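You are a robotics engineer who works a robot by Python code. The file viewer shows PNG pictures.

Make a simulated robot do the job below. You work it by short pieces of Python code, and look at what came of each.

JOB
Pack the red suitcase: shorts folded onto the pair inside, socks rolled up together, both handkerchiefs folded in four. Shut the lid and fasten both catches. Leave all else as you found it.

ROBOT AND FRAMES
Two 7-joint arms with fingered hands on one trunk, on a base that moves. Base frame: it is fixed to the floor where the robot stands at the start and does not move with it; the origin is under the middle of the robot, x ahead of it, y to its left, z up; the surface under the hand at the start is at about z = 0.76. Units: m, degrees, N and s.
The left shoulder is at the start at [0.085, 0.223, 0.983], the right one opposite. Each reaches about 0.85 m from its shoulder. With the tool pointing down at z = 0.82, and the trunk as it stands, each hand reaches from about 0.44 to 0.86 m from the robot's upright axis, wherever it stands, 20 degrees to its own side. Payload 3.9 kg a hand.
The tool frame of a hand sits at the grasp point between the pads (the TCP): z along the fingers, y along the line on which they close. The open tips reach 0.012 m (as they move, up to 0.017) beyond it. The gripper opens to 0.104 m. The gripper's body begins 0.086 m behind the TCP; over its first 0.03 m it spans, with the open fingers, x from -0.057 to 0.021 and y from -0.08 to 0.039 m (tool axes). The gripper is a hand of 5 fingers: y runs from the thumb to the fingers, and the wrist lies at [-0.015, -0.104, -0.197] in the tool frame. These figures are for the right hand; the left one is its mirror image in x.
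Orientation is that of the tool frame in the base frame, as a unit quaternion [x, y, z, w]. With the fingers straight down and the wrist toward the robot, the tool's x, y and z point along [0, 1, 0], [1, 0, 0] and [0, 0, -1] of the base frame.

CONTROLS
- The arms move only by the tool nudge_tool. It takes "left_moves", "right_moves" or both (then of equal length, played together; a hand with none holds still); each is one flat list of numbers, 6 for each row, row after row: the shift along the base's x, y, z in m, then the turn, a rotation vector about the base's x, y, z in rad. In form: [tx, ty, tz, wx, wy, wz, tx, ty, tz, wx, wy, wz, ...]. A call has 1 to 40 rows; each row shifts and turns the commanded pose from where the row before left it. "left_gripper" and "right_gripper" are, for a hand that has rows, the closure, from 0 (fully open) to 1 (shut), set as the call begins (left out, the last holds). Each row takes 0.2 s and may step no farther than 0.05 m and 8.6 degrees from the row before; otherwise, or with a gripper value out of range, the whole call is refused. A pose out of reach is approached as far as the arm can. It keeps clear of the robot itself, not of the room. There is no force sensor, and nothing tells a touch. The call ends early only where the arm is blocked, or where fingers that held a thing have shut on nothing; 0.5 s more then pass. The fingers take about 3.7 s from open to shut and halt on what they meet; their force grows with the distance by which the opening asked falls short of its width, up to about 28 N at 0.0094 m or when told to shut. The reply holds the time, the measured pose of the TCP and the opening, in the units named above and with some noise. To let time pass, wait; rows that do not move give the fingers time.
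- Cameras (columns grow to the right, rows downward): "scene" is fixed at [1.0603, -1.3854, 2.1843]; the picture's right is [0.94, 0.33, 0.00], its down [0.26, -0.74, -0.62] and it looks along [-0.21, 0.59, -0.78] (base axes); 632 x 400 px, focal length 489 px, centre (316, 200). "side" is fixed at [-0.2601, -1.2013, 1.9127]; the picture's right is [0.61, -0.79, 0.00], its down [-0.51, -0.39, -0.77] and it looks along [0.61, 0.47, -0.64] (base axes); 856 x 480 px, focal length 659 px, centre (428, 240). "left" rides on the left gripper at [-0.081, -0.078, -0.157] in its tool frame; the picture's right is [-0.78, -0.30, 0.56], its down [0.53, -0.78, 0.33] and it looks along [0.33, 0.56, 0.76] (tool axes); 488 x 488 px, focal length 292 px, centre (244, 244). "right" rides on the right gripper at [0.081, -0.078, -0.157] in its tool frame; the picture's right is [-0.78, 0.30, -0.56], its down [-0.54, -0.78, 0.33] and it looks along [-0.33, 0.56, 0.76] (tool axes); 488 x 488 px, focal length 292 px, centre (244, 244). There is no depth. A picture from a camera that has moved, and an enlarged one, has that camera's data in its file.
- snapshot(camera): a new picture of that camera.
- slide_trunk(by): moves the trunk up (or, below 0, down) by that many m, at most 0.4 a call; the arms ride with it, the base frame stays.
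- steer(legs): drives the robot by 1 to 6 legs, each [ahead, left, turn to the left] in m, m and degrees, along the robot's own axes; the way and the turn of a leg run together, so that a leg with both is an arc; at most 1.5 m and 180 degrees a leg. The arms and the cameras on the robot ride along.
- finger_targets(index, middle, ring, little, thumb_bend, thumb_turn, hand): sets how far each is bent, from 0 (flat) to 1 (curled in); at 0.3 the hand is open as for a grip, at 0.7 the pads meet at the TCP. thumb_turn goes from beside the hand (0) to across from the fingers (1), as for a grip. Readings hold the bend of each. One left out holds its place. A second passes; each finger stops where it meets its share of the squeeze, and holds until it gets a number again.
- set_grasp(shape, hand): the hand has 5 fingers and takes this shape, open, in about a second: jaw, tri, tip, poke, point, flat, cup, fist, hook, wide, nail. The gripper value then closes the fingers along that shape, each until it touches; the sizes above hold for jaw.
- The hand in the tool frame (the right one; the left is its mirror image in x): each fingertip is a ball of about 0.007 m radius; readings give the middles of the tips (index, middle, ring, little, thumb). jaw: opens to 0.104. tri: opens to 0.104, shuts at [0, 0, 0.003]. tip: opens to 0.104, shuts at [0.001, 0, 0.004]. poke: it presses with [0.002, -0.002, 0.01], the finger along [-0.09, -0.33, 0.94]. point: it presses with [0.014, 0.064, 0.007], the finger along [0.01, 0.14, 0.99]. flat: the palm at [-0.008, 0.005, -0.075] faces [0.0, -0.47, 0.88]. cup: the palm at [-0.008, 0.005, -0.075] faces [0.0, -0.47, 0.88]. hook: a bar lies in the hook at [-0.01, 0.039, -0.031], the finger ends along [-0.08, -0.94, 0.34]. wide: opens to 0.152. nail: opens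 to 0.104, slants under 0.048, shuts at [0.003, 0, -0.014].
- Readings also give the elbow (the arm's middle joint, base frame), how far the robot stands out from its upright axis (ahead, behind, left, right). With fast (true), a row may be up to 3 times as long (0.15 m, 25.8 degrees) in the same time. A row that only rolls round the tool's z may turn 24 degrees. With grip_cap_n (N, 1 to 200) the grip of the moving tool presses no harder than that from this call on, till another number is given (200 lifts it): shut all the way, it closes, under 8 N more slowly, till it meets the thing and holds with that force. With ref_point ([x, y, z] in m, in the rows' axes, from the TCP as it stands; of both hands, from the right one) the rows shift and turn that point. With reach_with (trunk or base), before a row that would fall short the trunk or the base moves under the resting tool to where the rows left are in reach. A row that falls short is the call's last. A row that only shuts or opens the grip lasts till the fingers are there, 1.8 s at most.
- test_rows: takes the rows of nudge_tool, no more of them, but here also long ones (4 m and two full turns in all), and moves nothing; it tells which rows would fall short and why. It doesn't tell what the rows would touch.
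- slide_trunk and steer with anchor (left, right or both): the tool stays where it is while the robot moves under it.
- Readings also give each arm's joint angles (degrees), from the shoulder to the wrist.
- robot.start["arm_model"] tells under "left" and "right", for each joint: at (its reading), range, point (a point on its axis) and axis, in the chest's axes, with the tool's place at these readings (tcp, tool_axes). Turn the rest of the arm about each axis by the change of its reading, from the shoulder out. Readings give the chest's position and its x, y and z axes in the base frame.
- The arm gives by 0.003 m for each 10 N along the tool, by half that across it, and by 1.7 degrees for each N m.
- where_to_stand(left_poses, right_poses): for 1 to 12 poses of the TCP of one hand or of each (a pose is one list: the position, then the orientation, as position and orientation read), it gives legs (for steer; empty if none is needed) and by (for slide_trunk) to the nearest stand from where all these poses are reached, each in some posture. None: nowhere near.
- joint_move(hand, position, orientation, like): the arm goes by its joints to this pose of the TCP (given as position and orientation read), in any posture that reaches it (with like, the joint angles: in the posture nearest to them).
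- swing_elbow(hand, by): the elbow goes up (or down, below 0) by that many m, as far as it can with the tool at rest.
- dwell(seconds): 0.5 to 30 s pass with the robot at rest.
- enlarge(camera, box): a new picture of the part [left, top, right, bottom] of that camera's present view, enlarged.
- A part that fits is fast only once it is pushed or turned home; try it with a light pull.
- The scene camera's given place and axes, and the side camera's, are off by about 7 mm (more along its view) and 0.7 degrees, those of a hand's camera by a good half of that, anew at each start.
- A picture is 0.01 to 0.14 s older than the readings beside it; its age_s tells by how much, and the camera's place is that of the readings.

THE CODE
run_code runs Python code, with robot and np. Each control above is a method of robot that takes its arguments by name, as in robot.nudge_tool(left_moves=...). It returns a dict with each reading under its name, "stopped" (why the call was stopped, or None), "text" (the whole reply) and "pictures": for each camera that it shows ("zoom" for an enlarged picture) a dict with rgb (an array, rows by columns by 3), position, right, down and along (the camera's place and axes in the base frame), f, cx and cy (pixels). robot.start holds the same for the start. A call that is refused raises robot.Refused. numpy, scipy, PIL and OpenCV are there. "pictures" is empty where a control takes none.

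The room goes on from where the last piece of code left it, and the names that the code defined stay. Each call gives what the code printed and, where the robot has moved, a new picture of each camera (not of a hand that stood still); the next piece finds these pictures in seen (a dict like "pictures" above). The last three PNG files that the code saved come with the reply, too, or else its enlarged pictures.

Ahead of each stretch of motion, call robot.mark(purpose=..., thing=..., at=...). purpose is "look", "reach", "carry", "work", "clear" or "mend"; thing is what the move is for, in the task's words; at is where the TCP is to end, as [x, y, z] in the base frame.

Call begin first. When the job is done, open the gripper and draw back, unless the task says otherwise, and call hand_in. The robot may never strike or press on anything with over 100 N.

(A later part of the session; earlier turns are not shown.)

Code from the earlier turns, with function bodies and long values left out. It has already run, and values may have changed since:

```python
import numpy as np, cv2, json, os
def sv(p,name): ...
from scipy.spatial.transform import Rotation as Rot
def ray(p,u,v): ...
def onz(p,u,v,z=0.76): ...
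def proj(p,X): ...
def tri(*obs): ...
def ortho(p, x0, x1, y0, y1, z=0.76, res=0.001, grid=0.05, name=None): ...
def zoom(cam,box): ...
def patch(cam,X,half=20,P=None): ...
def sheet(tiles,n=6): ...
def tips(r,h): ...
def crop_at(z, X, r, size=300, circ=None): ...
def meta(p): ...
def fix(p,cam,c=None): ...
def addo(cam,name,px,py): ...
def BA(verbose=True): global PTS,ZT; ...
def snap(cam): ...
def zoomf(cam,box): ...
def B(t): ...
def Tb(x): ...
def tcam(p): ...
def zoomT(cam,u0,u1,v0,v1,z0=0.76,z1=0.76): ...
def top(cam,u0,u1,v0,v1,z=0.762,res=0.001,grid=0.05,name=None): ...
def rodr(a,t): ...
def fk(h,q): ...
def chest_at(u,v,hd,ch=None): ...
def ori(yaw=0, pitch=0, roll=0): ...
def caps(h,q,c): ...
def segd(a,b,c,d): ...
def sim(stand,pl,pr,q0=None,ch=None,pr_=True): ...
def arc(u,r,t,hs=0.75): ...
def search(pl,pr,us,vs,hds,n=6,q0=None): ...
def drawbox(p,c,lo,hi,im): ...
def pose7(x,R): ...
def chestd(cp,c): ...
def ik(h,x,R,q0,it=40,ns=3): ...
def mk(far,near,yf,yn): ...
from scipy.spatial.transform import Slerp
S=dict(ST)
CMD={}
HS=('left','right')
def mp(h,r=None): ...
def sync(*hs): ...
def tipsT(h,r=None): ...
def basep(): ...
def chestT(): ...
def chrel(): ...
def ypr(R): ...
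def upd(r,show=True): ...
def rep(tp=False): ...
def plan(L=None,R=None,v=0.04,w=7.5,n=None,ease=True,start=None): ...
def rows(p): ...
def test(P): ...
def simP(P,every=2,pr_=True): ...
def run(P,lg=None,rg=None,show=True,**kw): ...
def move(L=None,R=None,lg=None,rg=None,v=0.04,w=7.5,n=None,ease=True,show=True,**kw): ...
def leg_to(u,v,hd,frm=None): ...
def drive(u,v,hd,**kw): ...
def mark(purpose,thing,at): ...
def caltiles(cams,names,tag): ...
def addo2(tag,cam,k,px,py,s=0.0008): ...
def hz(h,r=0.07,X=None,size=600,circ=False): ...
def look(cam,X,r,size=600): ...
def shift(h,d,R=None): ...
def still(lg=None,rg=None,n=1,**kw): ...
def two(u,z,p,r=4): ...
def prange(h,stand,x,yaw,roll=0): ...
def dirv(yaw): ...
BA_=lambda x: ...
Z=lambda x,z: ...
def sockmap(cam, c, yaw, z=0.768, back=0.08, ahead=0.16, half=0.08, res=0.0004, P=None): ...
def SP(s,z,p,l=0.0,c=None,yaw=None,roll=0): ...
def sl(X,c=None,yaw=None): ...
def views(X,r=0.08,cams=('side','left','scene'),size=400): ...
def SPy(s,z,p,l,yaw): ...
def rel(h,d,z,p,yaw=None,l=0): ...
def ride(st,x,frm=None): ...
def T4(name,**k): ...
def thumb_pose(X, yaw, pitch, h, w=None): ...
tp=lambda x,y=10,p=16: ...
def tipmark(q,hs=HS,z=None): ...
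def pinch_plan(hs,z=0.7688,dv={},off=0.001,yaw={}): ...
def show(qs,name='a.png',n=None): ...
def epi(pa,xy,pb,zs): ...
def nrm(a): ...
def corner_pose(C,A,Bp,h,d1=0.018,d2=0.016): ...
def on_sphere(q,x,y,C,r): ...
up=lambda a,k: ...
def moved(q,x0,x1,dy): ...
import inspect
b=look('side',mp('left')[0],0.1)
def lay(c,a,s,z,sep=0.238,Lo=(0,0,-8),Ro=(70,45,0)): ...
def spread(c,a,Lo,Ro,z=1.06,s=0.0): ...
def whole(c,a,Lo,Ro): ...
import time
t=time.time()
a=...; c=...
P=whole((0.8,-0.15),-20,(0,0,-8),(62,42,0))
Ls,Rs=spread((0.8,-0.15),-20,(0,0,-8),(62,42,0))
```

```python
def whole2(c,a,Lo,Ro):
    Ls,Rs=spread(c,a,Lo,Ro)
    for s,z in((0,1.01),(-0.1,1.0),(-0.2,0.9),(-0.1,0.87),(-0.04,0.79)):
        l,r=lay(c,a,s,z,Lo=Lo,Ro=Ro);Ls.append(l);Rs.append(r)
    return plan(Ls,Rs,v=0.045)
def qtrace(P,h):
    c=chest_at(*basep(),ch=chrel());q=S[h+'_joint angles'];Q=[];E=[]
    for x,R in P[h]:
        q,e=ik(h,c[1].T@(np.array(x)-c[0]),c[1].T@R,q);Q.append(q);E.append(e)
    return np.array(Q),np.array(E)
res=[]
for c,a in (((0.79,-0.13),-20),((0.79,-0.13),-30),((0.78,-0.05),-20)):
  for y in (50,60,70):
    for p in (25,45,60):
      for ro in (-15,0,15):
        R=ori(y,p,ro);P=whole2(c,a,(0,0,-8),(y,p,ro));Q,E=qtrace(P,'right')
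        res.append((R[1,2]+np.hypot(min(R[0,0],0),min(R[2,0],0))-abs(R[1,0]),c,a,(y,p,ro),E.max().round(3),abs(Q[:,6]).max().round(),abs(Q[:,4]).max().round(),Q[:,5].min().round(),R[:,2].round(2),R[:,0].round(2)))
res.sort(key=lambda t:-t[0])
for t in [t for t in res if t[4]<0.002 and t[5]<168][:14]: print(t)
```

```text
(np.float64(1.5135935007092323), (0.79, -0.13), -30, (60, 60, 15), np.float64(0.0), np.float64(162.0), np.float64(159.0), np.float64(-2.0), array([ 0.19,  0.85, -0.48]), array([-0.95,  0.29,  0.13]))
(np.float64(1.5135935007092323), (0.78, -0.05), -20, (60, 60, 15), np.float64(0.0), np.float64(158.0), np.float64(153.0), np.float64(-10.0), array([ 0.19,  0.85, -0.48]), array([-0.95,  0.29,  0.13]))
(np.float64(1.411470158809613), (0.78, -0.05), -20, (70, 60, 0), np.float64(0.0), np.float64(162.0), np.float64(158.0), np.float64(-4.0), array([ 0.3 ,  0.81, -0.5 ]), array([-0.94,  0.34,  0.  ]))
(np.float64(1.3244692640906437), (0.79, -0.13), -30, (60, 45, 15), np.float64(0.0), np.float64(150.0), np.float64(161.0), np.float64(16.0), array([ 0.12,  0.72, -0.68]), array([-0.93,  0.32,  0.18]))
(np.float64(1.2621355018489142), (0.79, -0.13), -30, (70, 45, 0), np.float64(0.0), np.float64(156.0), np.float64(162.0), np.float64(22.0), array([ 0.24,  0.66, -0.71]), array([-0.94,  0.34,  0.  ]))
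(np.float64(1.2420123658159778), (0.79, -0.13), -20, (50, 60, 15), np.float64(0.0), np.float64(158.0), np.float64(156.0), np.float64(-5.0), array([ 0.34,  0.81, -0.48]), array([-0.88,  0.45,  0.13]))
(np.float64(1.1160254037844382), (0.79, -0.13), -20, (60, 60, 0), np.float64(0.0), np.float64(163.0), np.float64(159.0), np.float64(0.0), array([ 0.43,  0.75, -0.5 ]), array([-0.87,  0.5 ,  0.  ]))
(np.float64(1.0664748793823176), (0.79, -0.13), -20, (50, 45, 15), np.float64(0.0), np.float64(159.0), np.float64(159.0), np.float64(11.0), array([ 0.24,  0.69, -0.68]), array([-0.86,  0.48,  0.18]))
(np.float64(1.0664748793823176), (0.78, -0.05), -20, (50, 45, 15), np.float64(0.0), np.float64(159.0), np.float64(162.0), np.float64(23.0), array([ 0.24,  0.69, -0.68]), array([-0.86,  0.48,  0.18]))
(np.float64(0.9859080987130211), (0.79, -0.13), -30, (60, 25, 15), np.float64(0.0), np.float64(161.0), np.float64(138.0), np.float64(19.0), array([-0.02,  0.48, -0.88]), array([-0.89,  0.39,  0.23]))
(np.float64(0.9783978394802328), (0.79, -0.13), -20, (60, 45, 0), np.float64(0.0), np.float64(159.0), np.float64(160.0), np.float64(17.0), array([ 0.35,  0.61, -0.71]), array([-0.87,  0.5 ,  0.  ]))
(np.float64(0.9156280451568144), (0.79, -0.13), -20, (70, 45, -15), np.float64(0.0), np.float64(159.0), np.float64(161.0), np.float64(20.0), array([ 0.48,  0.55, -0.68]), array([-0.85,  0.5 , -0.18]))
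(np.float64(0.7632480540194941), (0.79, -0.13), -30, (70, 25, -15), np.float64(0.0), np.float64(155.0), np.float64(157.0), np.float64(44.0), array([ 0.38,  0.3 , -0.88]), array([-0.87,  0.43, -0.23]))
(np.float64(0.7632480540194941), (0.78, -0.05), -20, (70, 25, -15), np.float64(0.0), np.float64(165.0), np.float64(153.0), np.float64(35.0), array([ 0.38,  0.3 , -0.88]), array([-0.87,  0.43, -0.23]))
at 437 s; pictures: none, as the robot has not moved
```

```python
cP=(0.79,-0.13);aP=-25;LoP=(0,0,-8);RoP=(58,45,10)
P=whole2(cP,aP,LoP,RoP);Q,E=qtrace(P,'right');print(E.max(),abs(Q).max(0).round(),Q[:,5].min());Q,E=qtrace(P,'left');print(E.max(),abs(Q).max(0).round())
Ls,Rs=spread(cP,aP,LoP,RoP,z=1.06,s=-0.02)
Ls[-1],Rs[-1]=lay(cP,aP,-0.02,1.06,sep=0.228,Lo=LoP,Ro=RoP)
P=plan(Ls,Rs,v=0.025,w=6)
print([round(np.linalg.norm(a[0]-b[0]),3) for a,b in zip(P['left'],P['right'])])
r=test(P)
if r['text'].startswith('every'):
    mark("work","pink handkerchief",Ls[-1][0])
    try: run(P)
    except RuntimeError as e: print(e)
```

```text
6.492441381698335e-06 [134.  46.  84. 139. 161.  53. 153.] 16.444497521981926
5.119606969863277e-08 [146.  72. 118. 125. 117.  72. 141.]
[np.float64(0.25), np.float64(0.246), np.float64(0.24), np.float64(0.235), np.float64(0.231), np.float64(0.229), np.float64(0.228), np.float64(0.228), np.float64(0.227), np.float64(0.227), np.float64(0.229), np.float64(0.231), np.float64(0.231), np.float64(0.229), np.float64(0.228)]
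every row is in reach
left fingertips at the last pose, as now bent (base frame): [[0.79, 0.221, 1.057], [0.79, 0.239, 1.054], [0.79, 0.256, 1.056], [0.795, 0.272, 1.066], [0.784, 0.23, 1.056]]
right fingertips at the last pose, as now bent (base frame): [[0.755, 0.009, 1.059], [0.773, 0.002, 1.057], [0.781, -0.012, 1.057], [0.791, -0.028, 1.065], [0.763, 0.002, 1.061]]
t=439.8 base [ 0.113 -0.134 -8.7  ] trunk [-0.121, 0.27]
  left [ 0.8201 -0.0191  1.0597] [-24.9   0.   -8.1] err [ 0.1 -0.9 -0.3] w 0.0 q [ 138   33 -104   56  113  -72   10] bend [0.69, 0.71, 0.72, 0.72, 0.7, 1.0]
  right [ 0.7238 -0.2267  1.0597] [33.2 45.1  9.7] err [ 0.2 -1.8 -0.3] w 0.0 q [ 118   41  -83  101 -108   24 -143] bend [0.71, 0.69, 0.72, 0.72, 0.7, 1.0]
at 440 s; pictures: scene, right, left, side
```

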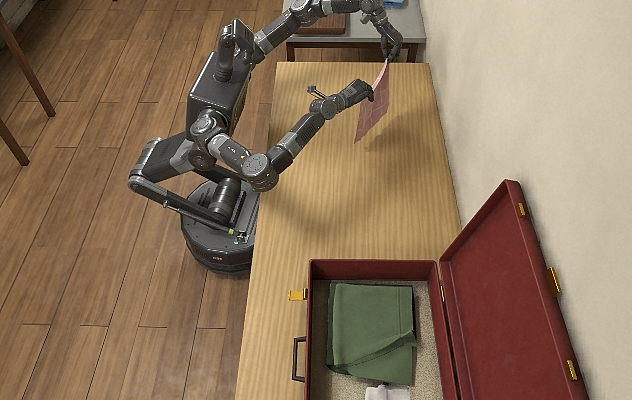

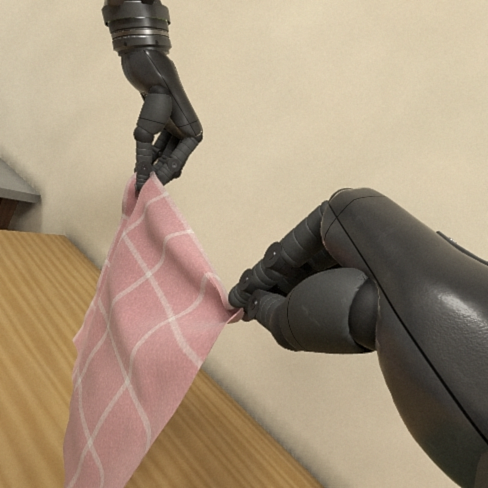

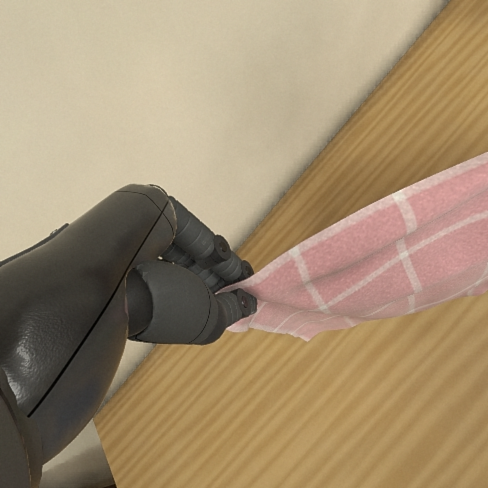

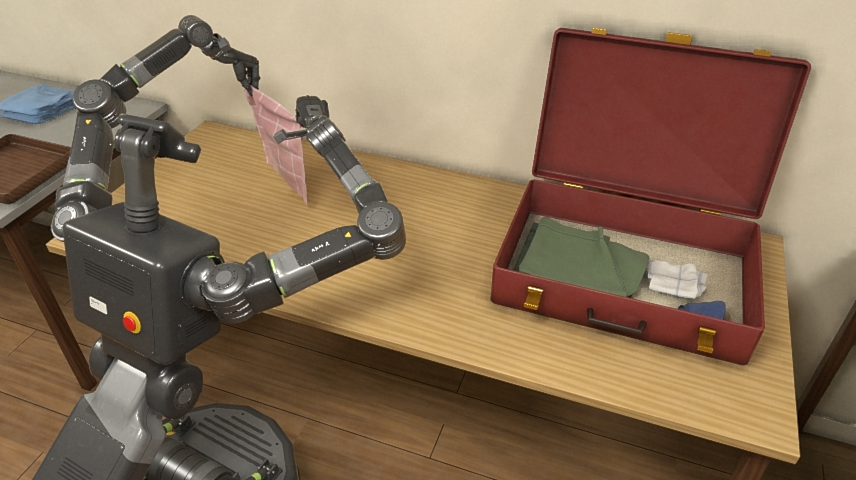

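```python
X=np.array([0.772,-0.123,0.93])
a=look('side',X,0.19,700);b=look('scene',X,0.19,700)
c=hz('right',0.06,size=500);d=hz('left',0.06,size=500)
show([a,b],'a.png');show([c,d],'b.png')
qa,qb=a,b
```

```text
at 443 s; pictures: a.png, b.png
```

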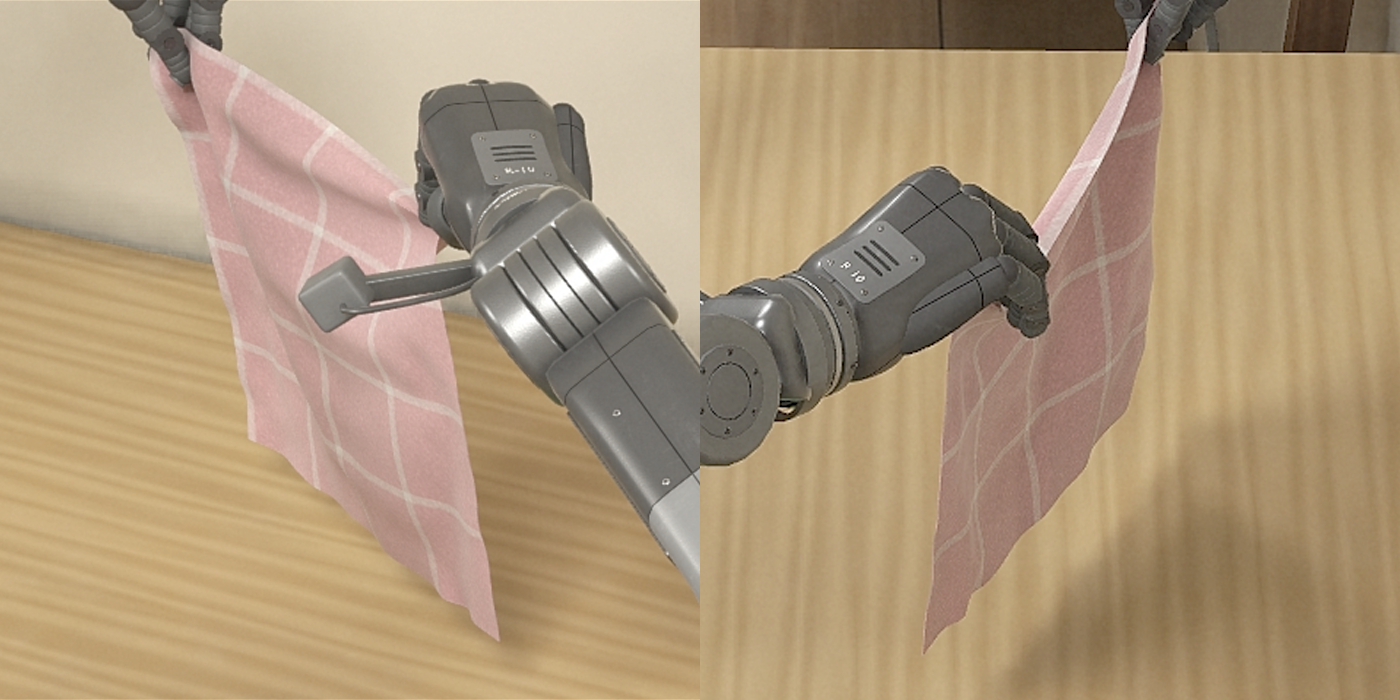

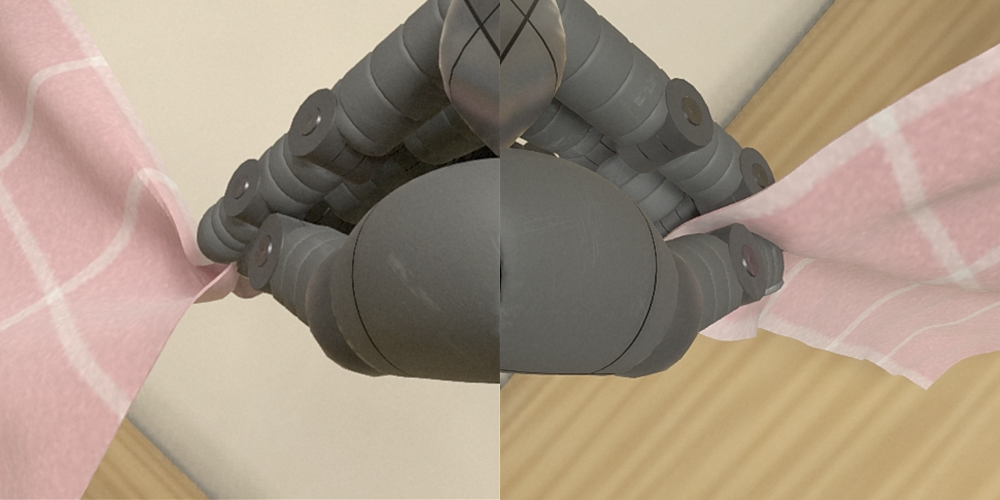

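```python
P3=tri((qa,500,642),(qb,223,655));P4=tri((qa,250,440),(qb,430,405))
print(P3,P4)
print(tri((qa,441,592),(qb,272,593)),tri((qa,318,489),(qb,392,450)))
print(tri((qa,242,65),(qb,440,65)))
```

```text
(array([ 0.7069, -0.2333,  0.8065]), [0.00011595911499840452, 0.00011595911499854882]) (array([ 0.8373, -0.0031,  0.7993]), [0.007364790743360964, 0.007364790743361149])
(array([ 0.7359, -0.1823,  0.8069]), [0.001122545508436456, 0.0011225455084364427]) (array([ 0.81  , -0.0596,  0.8027]), [0.0007926823584658273, 0.0007926823584657561])
(array([ 0.811 , -0.058 ,  1.0683]), [0.0010614527336630234, 0.0010614527336631093])
at 443 s; pictures: none, as the robot has not moved
```

```python
wp=[(0.008,1.03),(0.0,1.02),(-0.02,1.014),(-0.06,1.005),(-0.10,0.99),(-0.14,0.965),(-0.175,0.932),(-0.2,0.895)]
W=[lay(cP,aP,s,z,sep=0.23,Lo=LoP,Ro=RoP) for s,z in wp]
P=plan([w[0] for w in W],[w[1] for w in W],v=0.014,w=6)
print(len(P['left']))
r=test(P)
if r['text'].startswith('every'):
    mark("work","pink handkerchief",W[-1][0][0])
    try: run(P)
    except RuntimeError as e: print(e)
X=np.array([0.67,-0.08,0.81])
qa=look('side',X,0.19,700);qb=look('scene',X,0.19,700);show([qa,qb],'a.png')
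```

```text
24
every row is in reach
left fingertips at the last pose, as now bent (base frame): [[0.613, 0.245, 0.891], [0.612, 0.264, 0.888], [0.612, 0.28, 0.891], [0.617, 0.296, 0.901], [0.608, 0.255, 0.893]]
right fingertips at the last pose, as now bent (base frame): [[0.576, 0.031, 0.894], [0.595, 0.025, 0.892], [0.602, 0.011, 0.892], [0.612, -0.006, 0.9], [0.584, 0.024, 0.896]]
t=447.8 base [ 0.113 -0.134 -8.7  ] trunk [-0.121, 0.27]
  left [0.6577 0.0592 0.895 ] [-24.6   0.1  -8.2] err [0.4 0.4 0. ] w 0.0 q [ 143   72 -115  116   94  -59   31] bend [0.69, 0.71, 0.72, 0.72, 0.7, 1.0]
  right [ 0.5605 -0.1508  0.8953] [33.  45.1  9.8] err [ 0.4 -1.1  0.3] w 0.0 q [  73   38  -64  139 -164   51 -118] bend [0.71, 0.69, 0.72, 0.72, 0.7, 1.0]
at 448 s; pictures: scene, right, left, side, a.png
```

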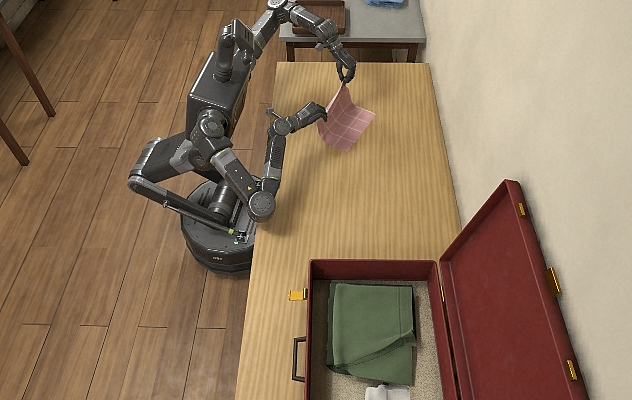

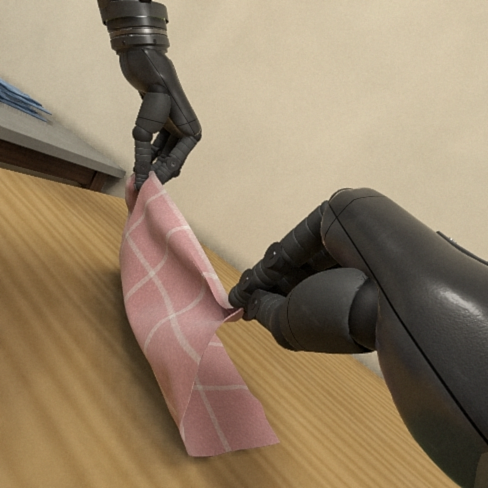

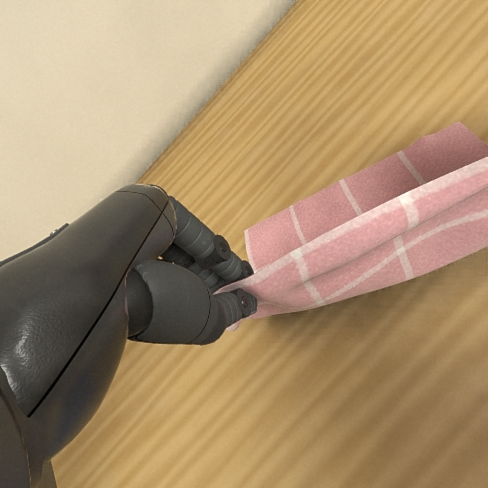

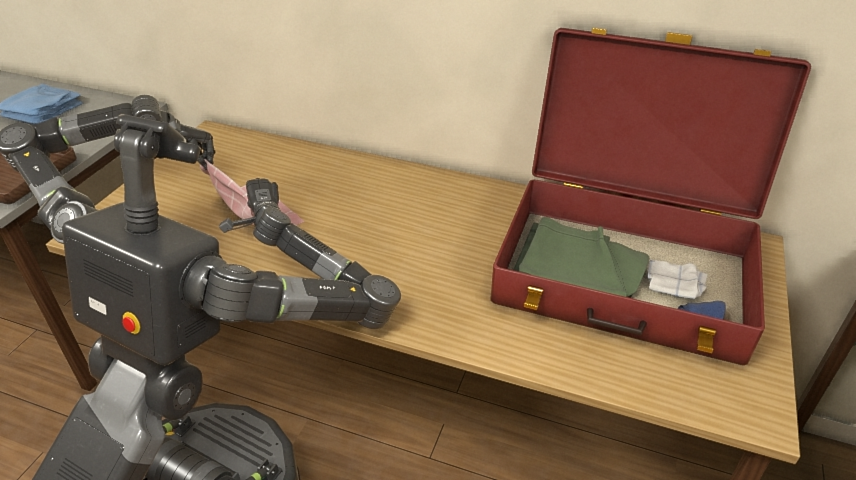

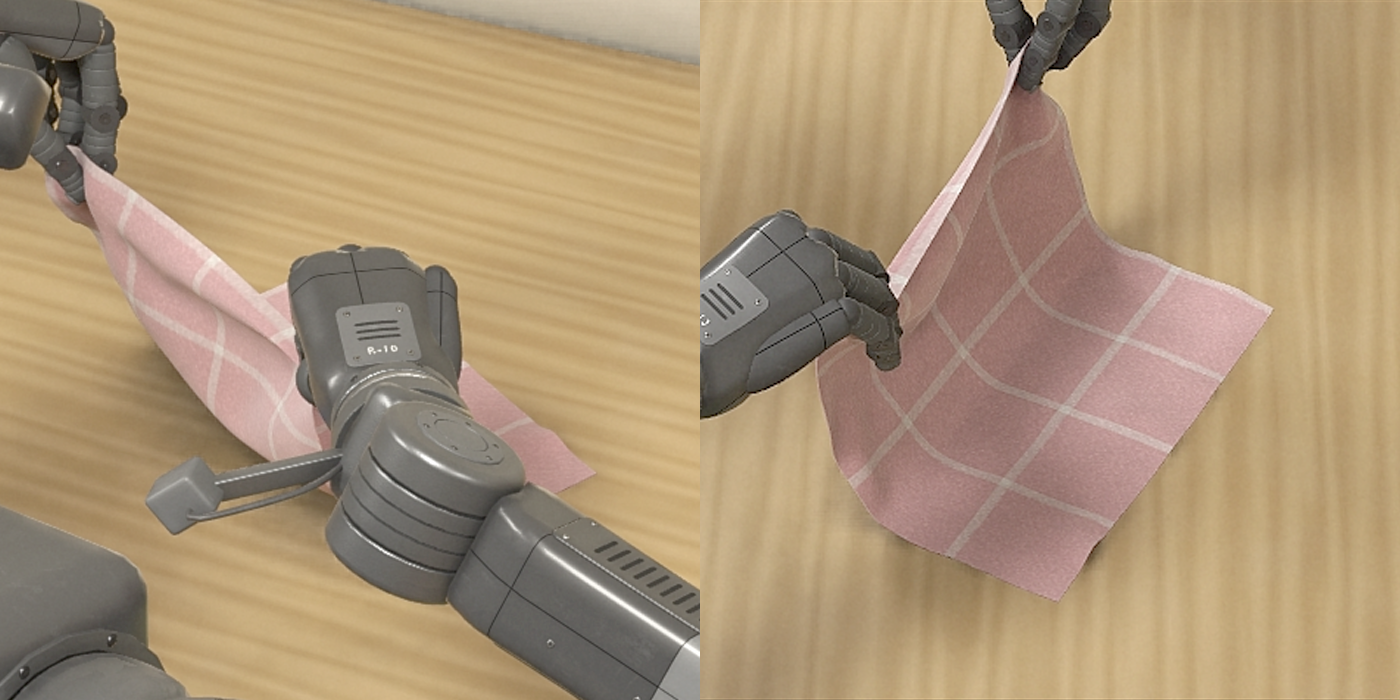

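```python
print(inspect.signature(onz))
F4=onz(qb,572,307,0.763);F3=onz(qb,358,601,0.763);print(F4,F3,onz(qa,597,473,0.763))
pl=tcam(snap('left'));pr_=tcam(snap('right'))
print(onz(pl,245,230,0.763),onz(pl,459,121,0.763),onz(pr_,280,443,0.763))
dP=np.array([np.cos(np.radians(aP)),np.sin(np.radians(aP)),0]);lP=np.array([-dP[1],dP[0],0]);c3=np.array([*cP,0])
sl=lambda X:np.round([(np.array(X)-c3)@dP,(np.array(X)-c3)@lP,X[2]],4)
for X in (F4,F3,onz(qa,597,473,0.763),onz(pl,245,230,0.763),onz(pl,459,121,0.763),onz(pr_,280,443,0.763),onz(qb,474,266,0.763),onz(qb,248,555,0.763)): print(sl(X))
for h in HS: print(h,sl(mp(h)[0]),[sl(t) for t in tipsT(h)])
show([hz('left',0.07,size=600),hz('right',0.07,size=600)],'b.png')
```

```text
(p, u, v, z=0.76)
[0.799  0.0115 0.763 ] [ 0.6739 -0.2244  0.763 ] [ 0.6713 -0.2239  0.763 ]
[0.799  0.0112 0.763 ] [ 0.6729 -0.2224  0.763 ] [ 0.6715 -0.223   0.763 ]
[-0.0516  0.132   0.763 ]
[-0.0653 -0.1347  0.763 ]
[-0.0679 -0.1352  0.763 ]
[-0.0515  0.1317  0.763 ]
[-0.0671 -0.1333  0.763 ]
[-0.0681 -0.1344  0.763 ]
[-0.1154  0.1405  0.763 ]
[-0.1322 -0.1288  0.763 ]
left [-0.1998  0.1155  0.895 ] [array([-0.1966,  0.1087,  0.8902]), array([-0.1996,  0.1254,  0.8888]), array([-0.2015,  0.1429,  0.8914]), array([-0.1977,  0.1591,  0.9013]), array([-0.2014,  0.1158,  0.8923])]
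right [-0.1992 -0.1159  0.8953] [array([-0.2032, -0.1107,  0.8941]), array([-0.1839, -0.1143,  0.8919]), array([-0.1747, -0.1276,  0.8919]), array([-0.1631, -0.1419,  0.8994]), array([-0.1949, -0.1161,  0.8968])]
at 448 s; pictures: b.png
```

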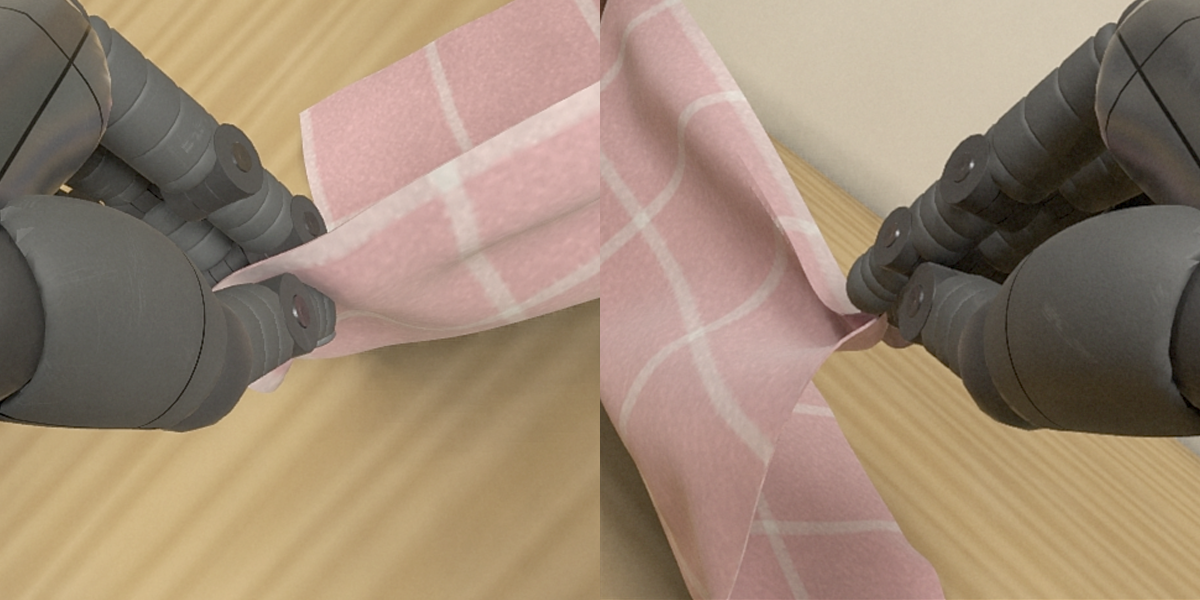

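```python
sync()
def SL(s,l,z): return c3+s*dP+l*lP+np.array([0,0,z])
Ls=[(SL(-0.165,0.114,0.872),ori(aP-1,-6,-8)),(SL(-0.12,0.112,0.838),ori(aP-2,-16,-6)),(SL(-0.085,0.109,0.806),ori(aP-3,-24,-4)),(SL(-0.068,0.108,0.789),ori(aP-3,-27,-3))]
Rs=[(SL(-0.168,-0.117,0.872),ori(aP+58,44,10)),(SL(-0.126,-0.119,0.838),ori(aP+60,42,8)),(SL(-0.092,-0.122,0.806),ori(aP+62,40,6)),(SL(-0.075,-0.123,0.789),ori(aP+63,38,5))]
P=plan(Ls,Rs,v=0.016,w=5)
Q,E=qtrace(P,'right');print(E.max(),Q[-1].round());Q,E=qtrace(P,'left');print(E.max(),Q[-1].round())
r=test(P)
if r['text'].startswith('every'):
    mark("work","pink handkerchief",Ls[-1][0])
    try: run(P)
    except RuntimeError as e: print(e)
X=SL(-0.12,0,0.77)
qa=look('side',X,0.19,700);qb=look('scene',X,0.19,700);show([qa,qb],'a.png')
show([hz('left',0.07,size=600),hz('right',0.07,size=600)],'b.png')
```

```text
6.188953604506524e-06 [  64.   38.  -59.  112. -139.   30. -155.]
4.746193721711115e-13 [ 120.   31. -117.   64.  111.  -70.   10.]
every row is in reach
left fingertips at the last pose, as now bent (base frame): [[0.74, 0.221, 0.783], [0.74, 0.24, 0.783], [0.743, 0.256, 0.788], [0.754, 0.269, 0.797], [0.737, 0.23, 0.788]]
right fingertips at the last pose, as now bent (base frame): [[0.698, 0.008, 0.787], [0.717, 0.001, 0.785], [0.725, -0.012, 0.787], [0.735, -0.027, 0.797], [0.706, 0.001, 0.79]]
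t=451.4 base [ 0.113 -0.134 -8.7  ] trunk [-0.121, 0.27]
  left [ 0.7744 -0.0052  0.7888] [-28.5 -27.   -3. ] err [ 0.4 -1.8 -0.2] w 0.0 q [ 120   32 -116   64  110  -70   10] bend [0.68, 0.71, 0.72, 0.72, 0.7, 1.0]
  right [ 0.6698 -0.2094  0.7892] [38.3 38.   5.2] err [-0.2  0.4  0.2] w 0.0 q [  73   42  -71  112 -147   25 -141] bend [0.71, 0.69, 0.72, 0.72, 0.7, 1.0]
at 451 s; pictures: scene, right, left, side, a.png, b.png
```

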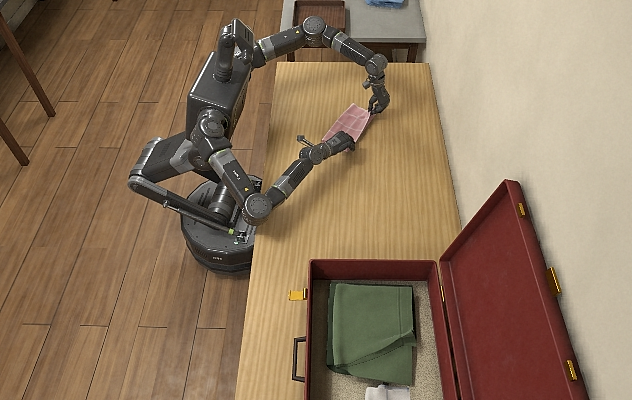

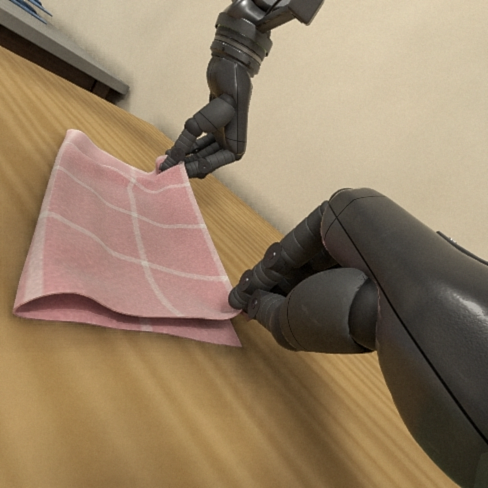

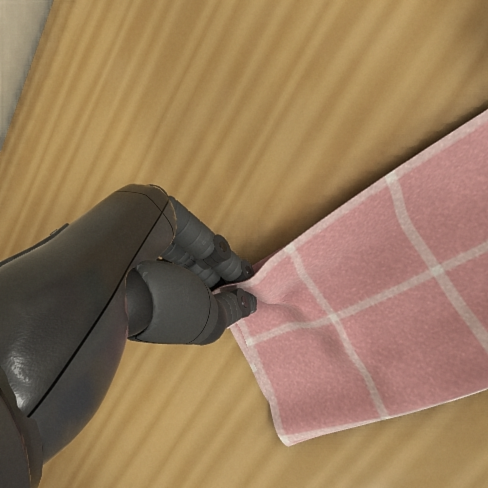

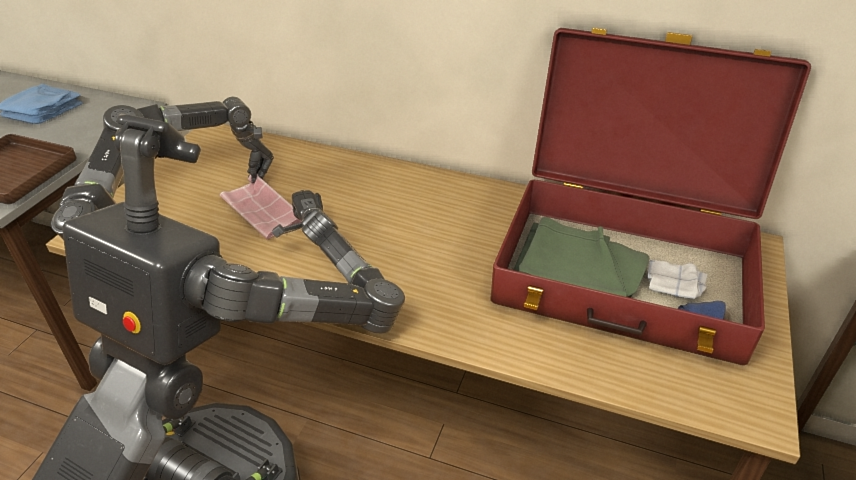

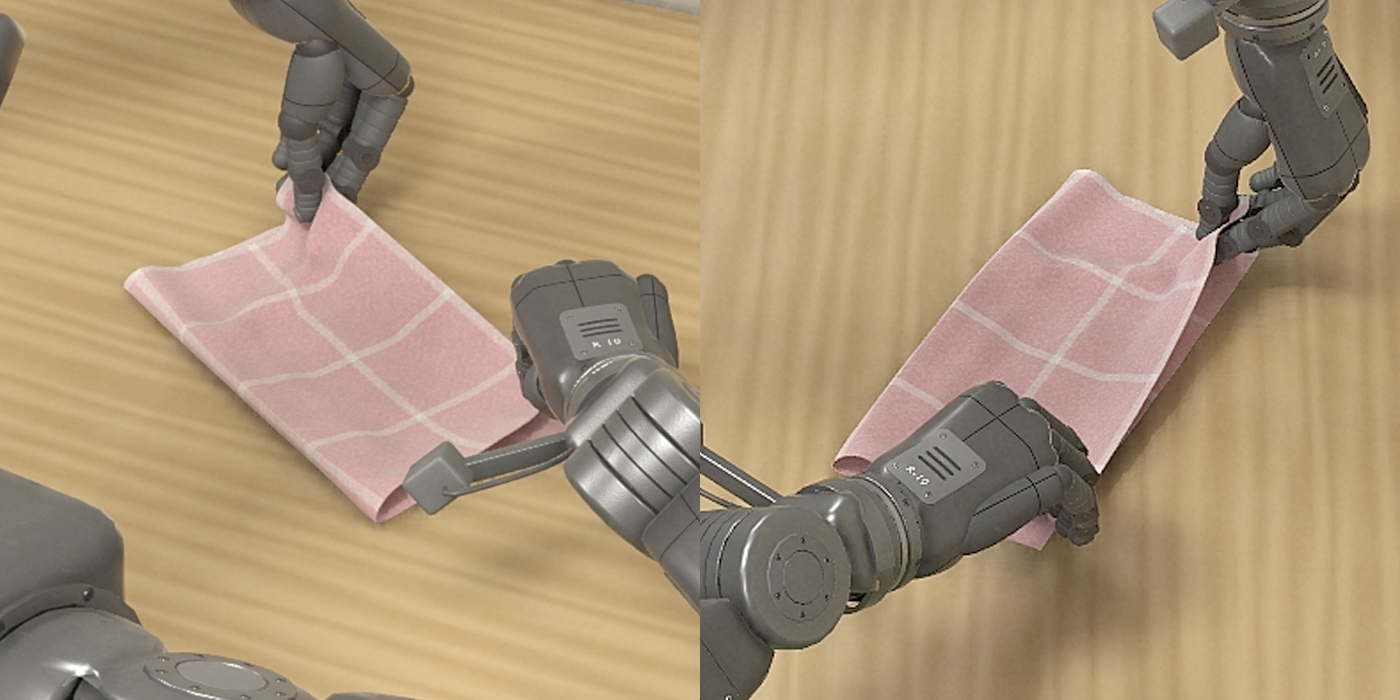

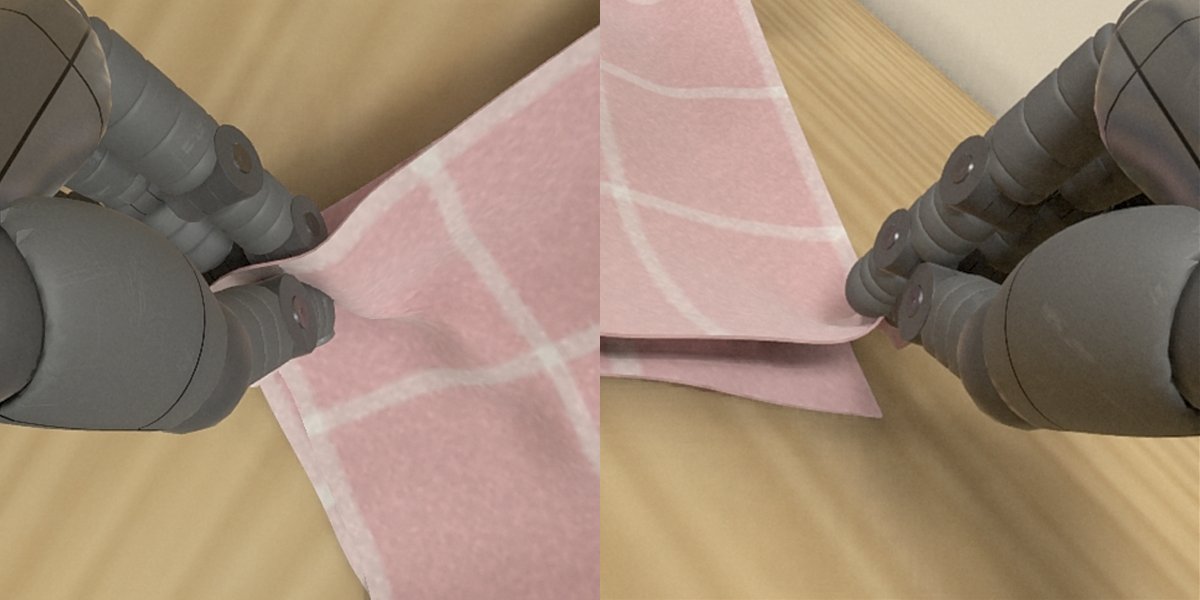

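```python
pl=tcam(snap('left'));pr_=tcam(snap('right'))
print('P3',sl(onz(qb,343,549,0.763)),sl(onz(pr_,242,346,0.763)))
print('bottom edge',[sl(onz(qb,x,y,0.763)) for x,y in ((556,255),(500,335),(440,415))])
print('top edge', sl(tri((qa,372,226),(qb,502,285))[0]),sl(tri((qa,449,289),(qb,458,380))[0]))
print('fold', sl(tri((qa,124,287),(qb,385,170))[0]),sl(tri((qa,377,521),(qb,132,467))[0]))
X=mp('left')[0];show([look('scene',X,0.05,600),look('side',X,0.05,600),look('right',X,0.05,600)],'a.png')
```

```text
P3 [-0.0642 -0.1337  0.763 ] [-0.0666 -0.1334  0.763 ]
bottom edge [array([-0.0512,  0.1285,  0.763 ]), array([-0.0539,  0.054 ,  0.763 ]), array([-0.0585, -0.0187,  0.763 ])]
top edge [-0.0588  0.0634  0.7904] [-0.0554 -0.0035  0.7787]
fold [-0.1678  0.1576  0.7579] [-0.1897 -0.1269  0.7634]
at 451 s; pictures: a.png
```

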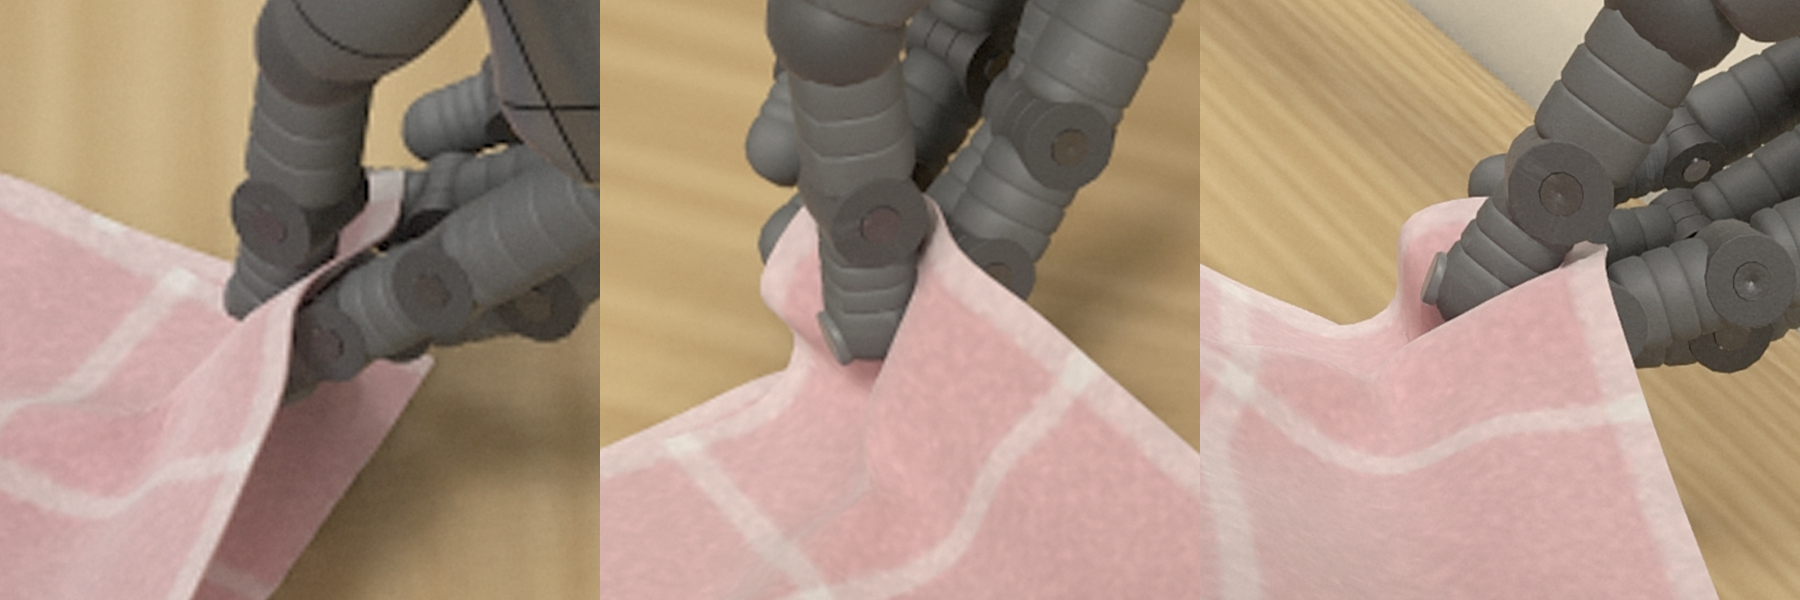

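```python
mark("clear","pink handkerchief",SL(-0.03,0.12,0.85))
L0,R0=CMD['left'],CMD['right']
up=np.array([0,0,1.])
P={'left':[L0,L0,(L0[0]+0.002*dP,L0[1]),(L0[0]+0.006*dP+0.002*up,L0[1]),(L0[0]+0.014*dP+0.002*lP+0.007*up,L0[1]),(L0[0]+0.024*dP+0.005*lP+0.017*up,L0[1]),(L0[0]+0.034*dP+0.008*lP+0.033*up,L0[1]),(L0[0]+0.04*dP+0.01*lP+0.055*up,L0[1])],
   'right':[R0,R0,(R0[0]-0.002*lP,R0[1]),(R0[0]+0.002*dP-0.006*lP+0.002*up,R0[1]),(R0[0]+0.004*dP-0.015*lP+0.007*up,R0[1]),(R0[0]+0.005*dP-0.028*lP+0.017*up,R0[1]),(R0[0]+0.003*dP-0.043*lP+0.033*up,R0[1]),(R0[0]-0.06*lP+0.055*up,R0[1])]}
r=test(P)
if r['text'].startswith('every'):
    try: run(P,lg=0.8,rg=0.85)
    except RuntimeError as e: print(e)
X=SL(-0.12,0,0.77)
qa=look('side',X,0.19,700);qb=look('scene',X,0.19,700);show([qa,qb],'a.png')
```

```text
every row is in reach
left fingertips at the last pose, as now bent (base frame): [[0.781, 0.226, 0.837], [0.781, 0.244, 0.838], [0.784, 0.26, 0.843], [0.795, 0.274, 0.852], [0.778, 0.235, 0.843]]
right fingertips at the last pose, as now bent (base frame): [[0.69, -0.053, 0.842], [0.709, -0.058, 0.84], [0.717, -0.072, 0.842], [0.728, -0.087, 0.852], [0.699, -0.058, 0.846]]
t=454.5 base [ 0.113 -0.134 -8.7  ] trunk [-0.121, 0.27]
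  left [ 0.8148 -0.0122  0.8442] [-28.5 -27.   -3. ] err [ 0.3 -0.9  0.2] w 0.0207 q [ 120   22 -111   44  113  -80    0] bend [0.63, 0.62, 0.62, 0.62, 0.63, 1.0]
  right [ 0.6445 -0.2639  0.844 ] [38.3 38.   5.2] err [-0.2  0.2 -0. ] w 0.0174 q [  82   54  -74  120 -133   22 -144] bend [0.64, 0.64, 0.64, 0.64, 0.63, 1.0]
at 455 s; pictures: scene, right, left, side, a.png
```

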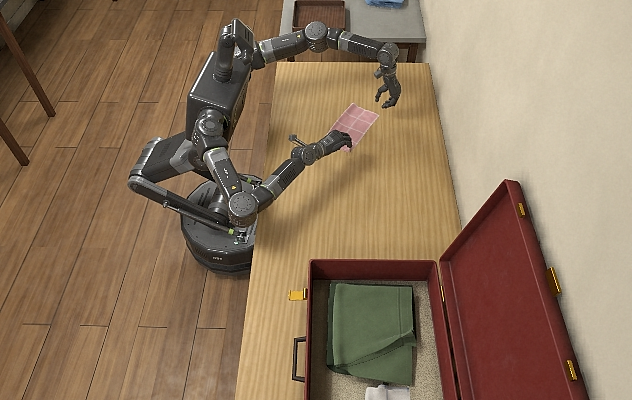

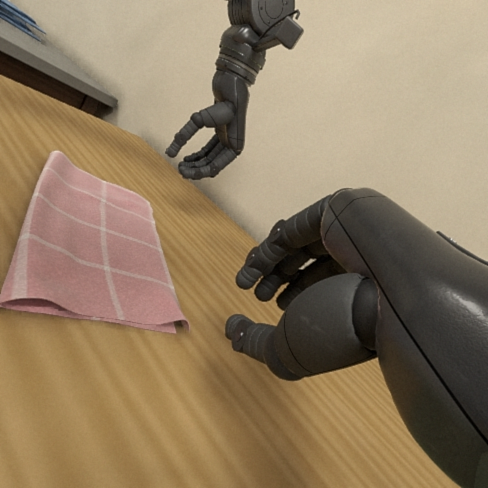

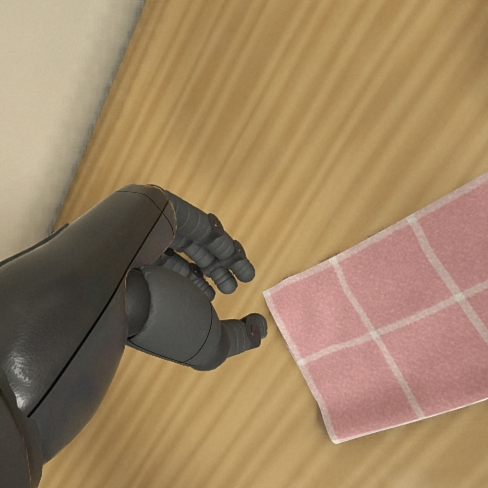

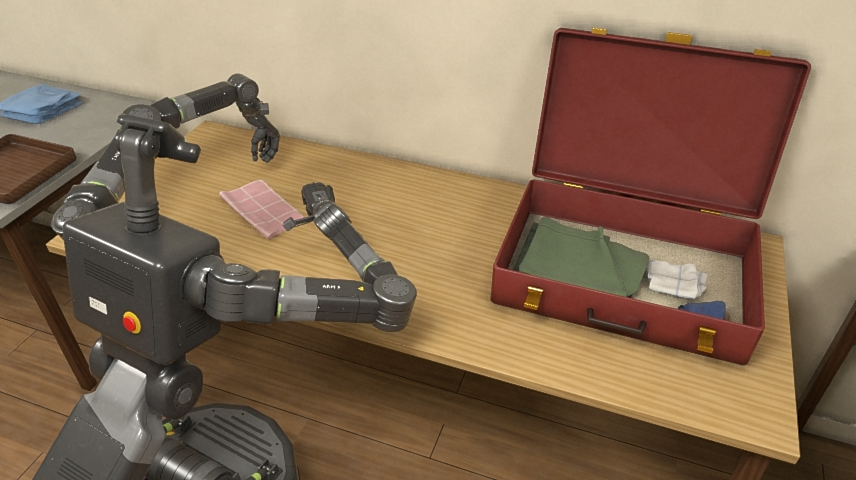

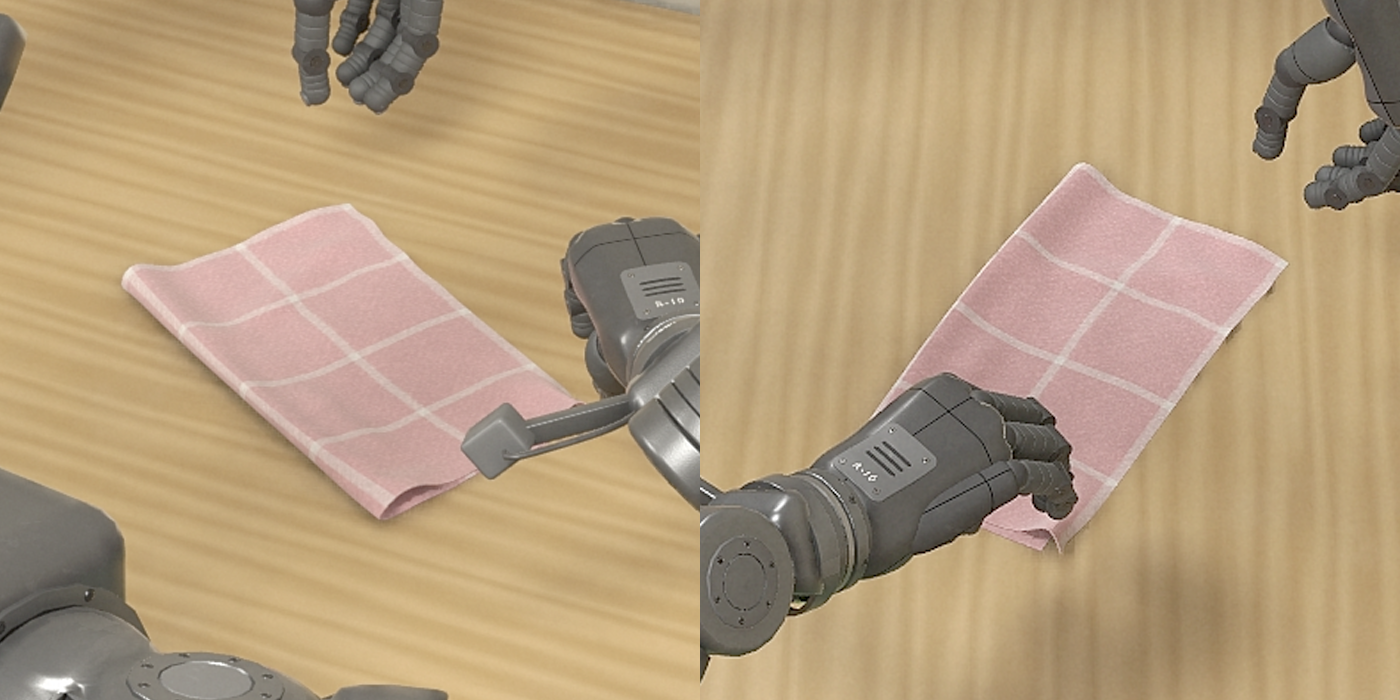

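```python
Cm=tri((qa,355,358),(qb,360,362))[0];A1=tri((qa,243,386),(qb,258,302))[0];A2=tri((qa,471,313),(qb,478,405))[0]
E1=tri((qa,241,246),(qb,475,217))[0];pr_=tcam(snap('right'));pl=tcam(snap('left'))
print(sl(Cm),sl(A1),sl(A2),sl(E1),sl(onz(pr_,121,320,0.767)),sl(onz(pl,460,295,0.766)),sl(onz(pl,301,363,0.766)),sl(onz(qb,360,362,0.766)),sl(onz(qa,355,358,0.766)))
print(np.degrees(np.arctan2(*(A2-A1)[1::-1])),np.degrees(np.arctan2(*(Cm-E1)[1::-1])))
bp=basep();print(bp)
hd=np.radians(bp[2]);park=np.array([bp[0]+0.36*np.cos(hd)+0.37*np.sin(hd),bp[1]+0.36*np.sin(hd)-0.37*np.cos(hd),0.96]);print(park)
```

```text
[-0.1155  0.0045  0.7597] [-0.1802  0.0109  0.772 ] [-0.0442 -0.0003  0.7582] [-0.1035  0.1362  0.7642] [-0.1149 -0.1303  0.767 ] [-0.1128  0.0022  0.766 ] [-0.1013  0.1371  0.766 ] [-0.1129 -0.0023  0.766 ] [-0.1196 -0.0031  0.766 ]
-29.723081201777408 -120.2228230755367
[ 0.1127 -0.1338 -8.7   ]
[ 0.4126 -0.554   0.96  ]
at 455 s; pictures: none, as the robot has not moved
```

```python
Cp=SL(-0.116,0.002,0.80)
Ls=[(SL(-0.06,0.09,0.86),ori(-58,-17,-2)),(SL(-0.10,0.035,0.85),ori(-92,-6,0)),(Z(Cp,0.792),ori(-119,0,0))]
Rs=[(np.array([0.60,-0.36,0.89]),ori(15,28,3)),(np.array([0.53,-0.47,0.94]),ori(-10,18,0)),(np.array([0.45,-0.55,0.96]),ori(-30,10,0))]
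P=plan(Ls,Rs,v=0.04,w=7.5)
print(simP(P,2,True))
r=test(P)
if r['text'].startswith('every'):
    mark("reach","pink handkerchief",Z(Cp,0.77))
    try: run(P,lg=0.32,rg=0.6)
    except RuntimeError as e: print(e)
    qa=look('side',Z(Cp,0.77),0.17,600);qb=look('scene',Z(Cp,0.77),0.17,600);show([qa,qb,hz('left',0.1)],'a.png')
```

```text
0 L [ 119   22 -111   43  113  -80    0] 0.000 R [  82   54  -73  120 -134   23 -144] 0.000 arms 0.230 cam-fing chest 0.219 elz 1.06 0.91
1 L [ 121   27 -109   52  113  -77   -6] 0.000 R [  81   58  -67  126 -138   35 -135] 0.000 arms 0.251 cam-fing chest 0.200 elz 1.07 0.92
2 L [ 122   32 -107   62  113  -74  -15] 0.000 R [  83   63  -63  133 -137   50 -128] 0.000 arms 0.289 cam-fing chest 0.175 elz 1.07 0.94
3 L [ 121   37 -103   70  115  -72  -26] 0.000 R [  88   68  -60  138 -132   63 -122] 0.000 arms 0.330 upper-upper chest 0.157 elz 1.06 0.96
4 L [ 119   40 -100   76  118  -71  -37] 0.000 R [  94   72  -57  140 -124   75 -119] 0.000 arms 0.330 upper-upper chest 0.151 elz 1.05 0.98
5 L [116  41 -96  80 122 -72 -50] 0.000 R [  99   76  -55  141 -117   86 -117] 0.000 arms 0.330 upper-upper chest 0.153 elz 1.04 0.99
6 L [111  40 -94  78 126 -75 -65] 0.000 R [ 102   82  -52  140 -110   95 -115] 0.000 arms 0.330 upper-upper chest 0.163 elz 1.02 1.00
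7 L [107  37 -93  75 128 -78 -77] 0.000 R [ 105   87  -50  140 -105  100 -114] 0.000 arms 0.330 upper-upper chest 0.174 elz 1.00 1.00
[np.float64(1.374959474798138e-06), np.float64(0.22996364567472635), np.float64(0.15054465708559966)]
every row is in reach
left fingertips at the last pose, as now bent (base frame): [[0.669, 0.115, 0.789], [0.685, 0.111, 0.788], [0.702, 0.107, 0.792], [0.715, 0.102, 0.804], [0.682, 0.149, 0.789]]
right fingertips at the last pose, as now bent (base frame): [[0.611, -0.387, 0.959], [0.607, -0.403, 0.959], [0.603, -0.42, 0.963], [0.6, -0.434, 0.975], [0.579, -0.386, 0.954]]
t=458.1 base [ 0.113 -0.134 -8.7  ] trunk [-0.121, 0.27]
  left [ 0.6846 -0.0801  0.792 ] [-119.2   -0.1    0.1] err [-1.1 -0.9  0. ] w 0.0735 q [108  37 -94  76 129 -78 -77] bend [0.43, 0.43, 0.43, 0.43, 0.41, 0.99]
  right [ 0.4498 -0.5505  0.9598] [-29.9   9.7   0.2] err [-0.2 -0.5 -0.2] w 0.0411 q [ 106   88  -51  140 -104  100 -114] bend [0.54, 0.54, 0.54, 0.54, 0.55, 1.0]
at 458 s; pictures: scene, right, left, side, a.png
```

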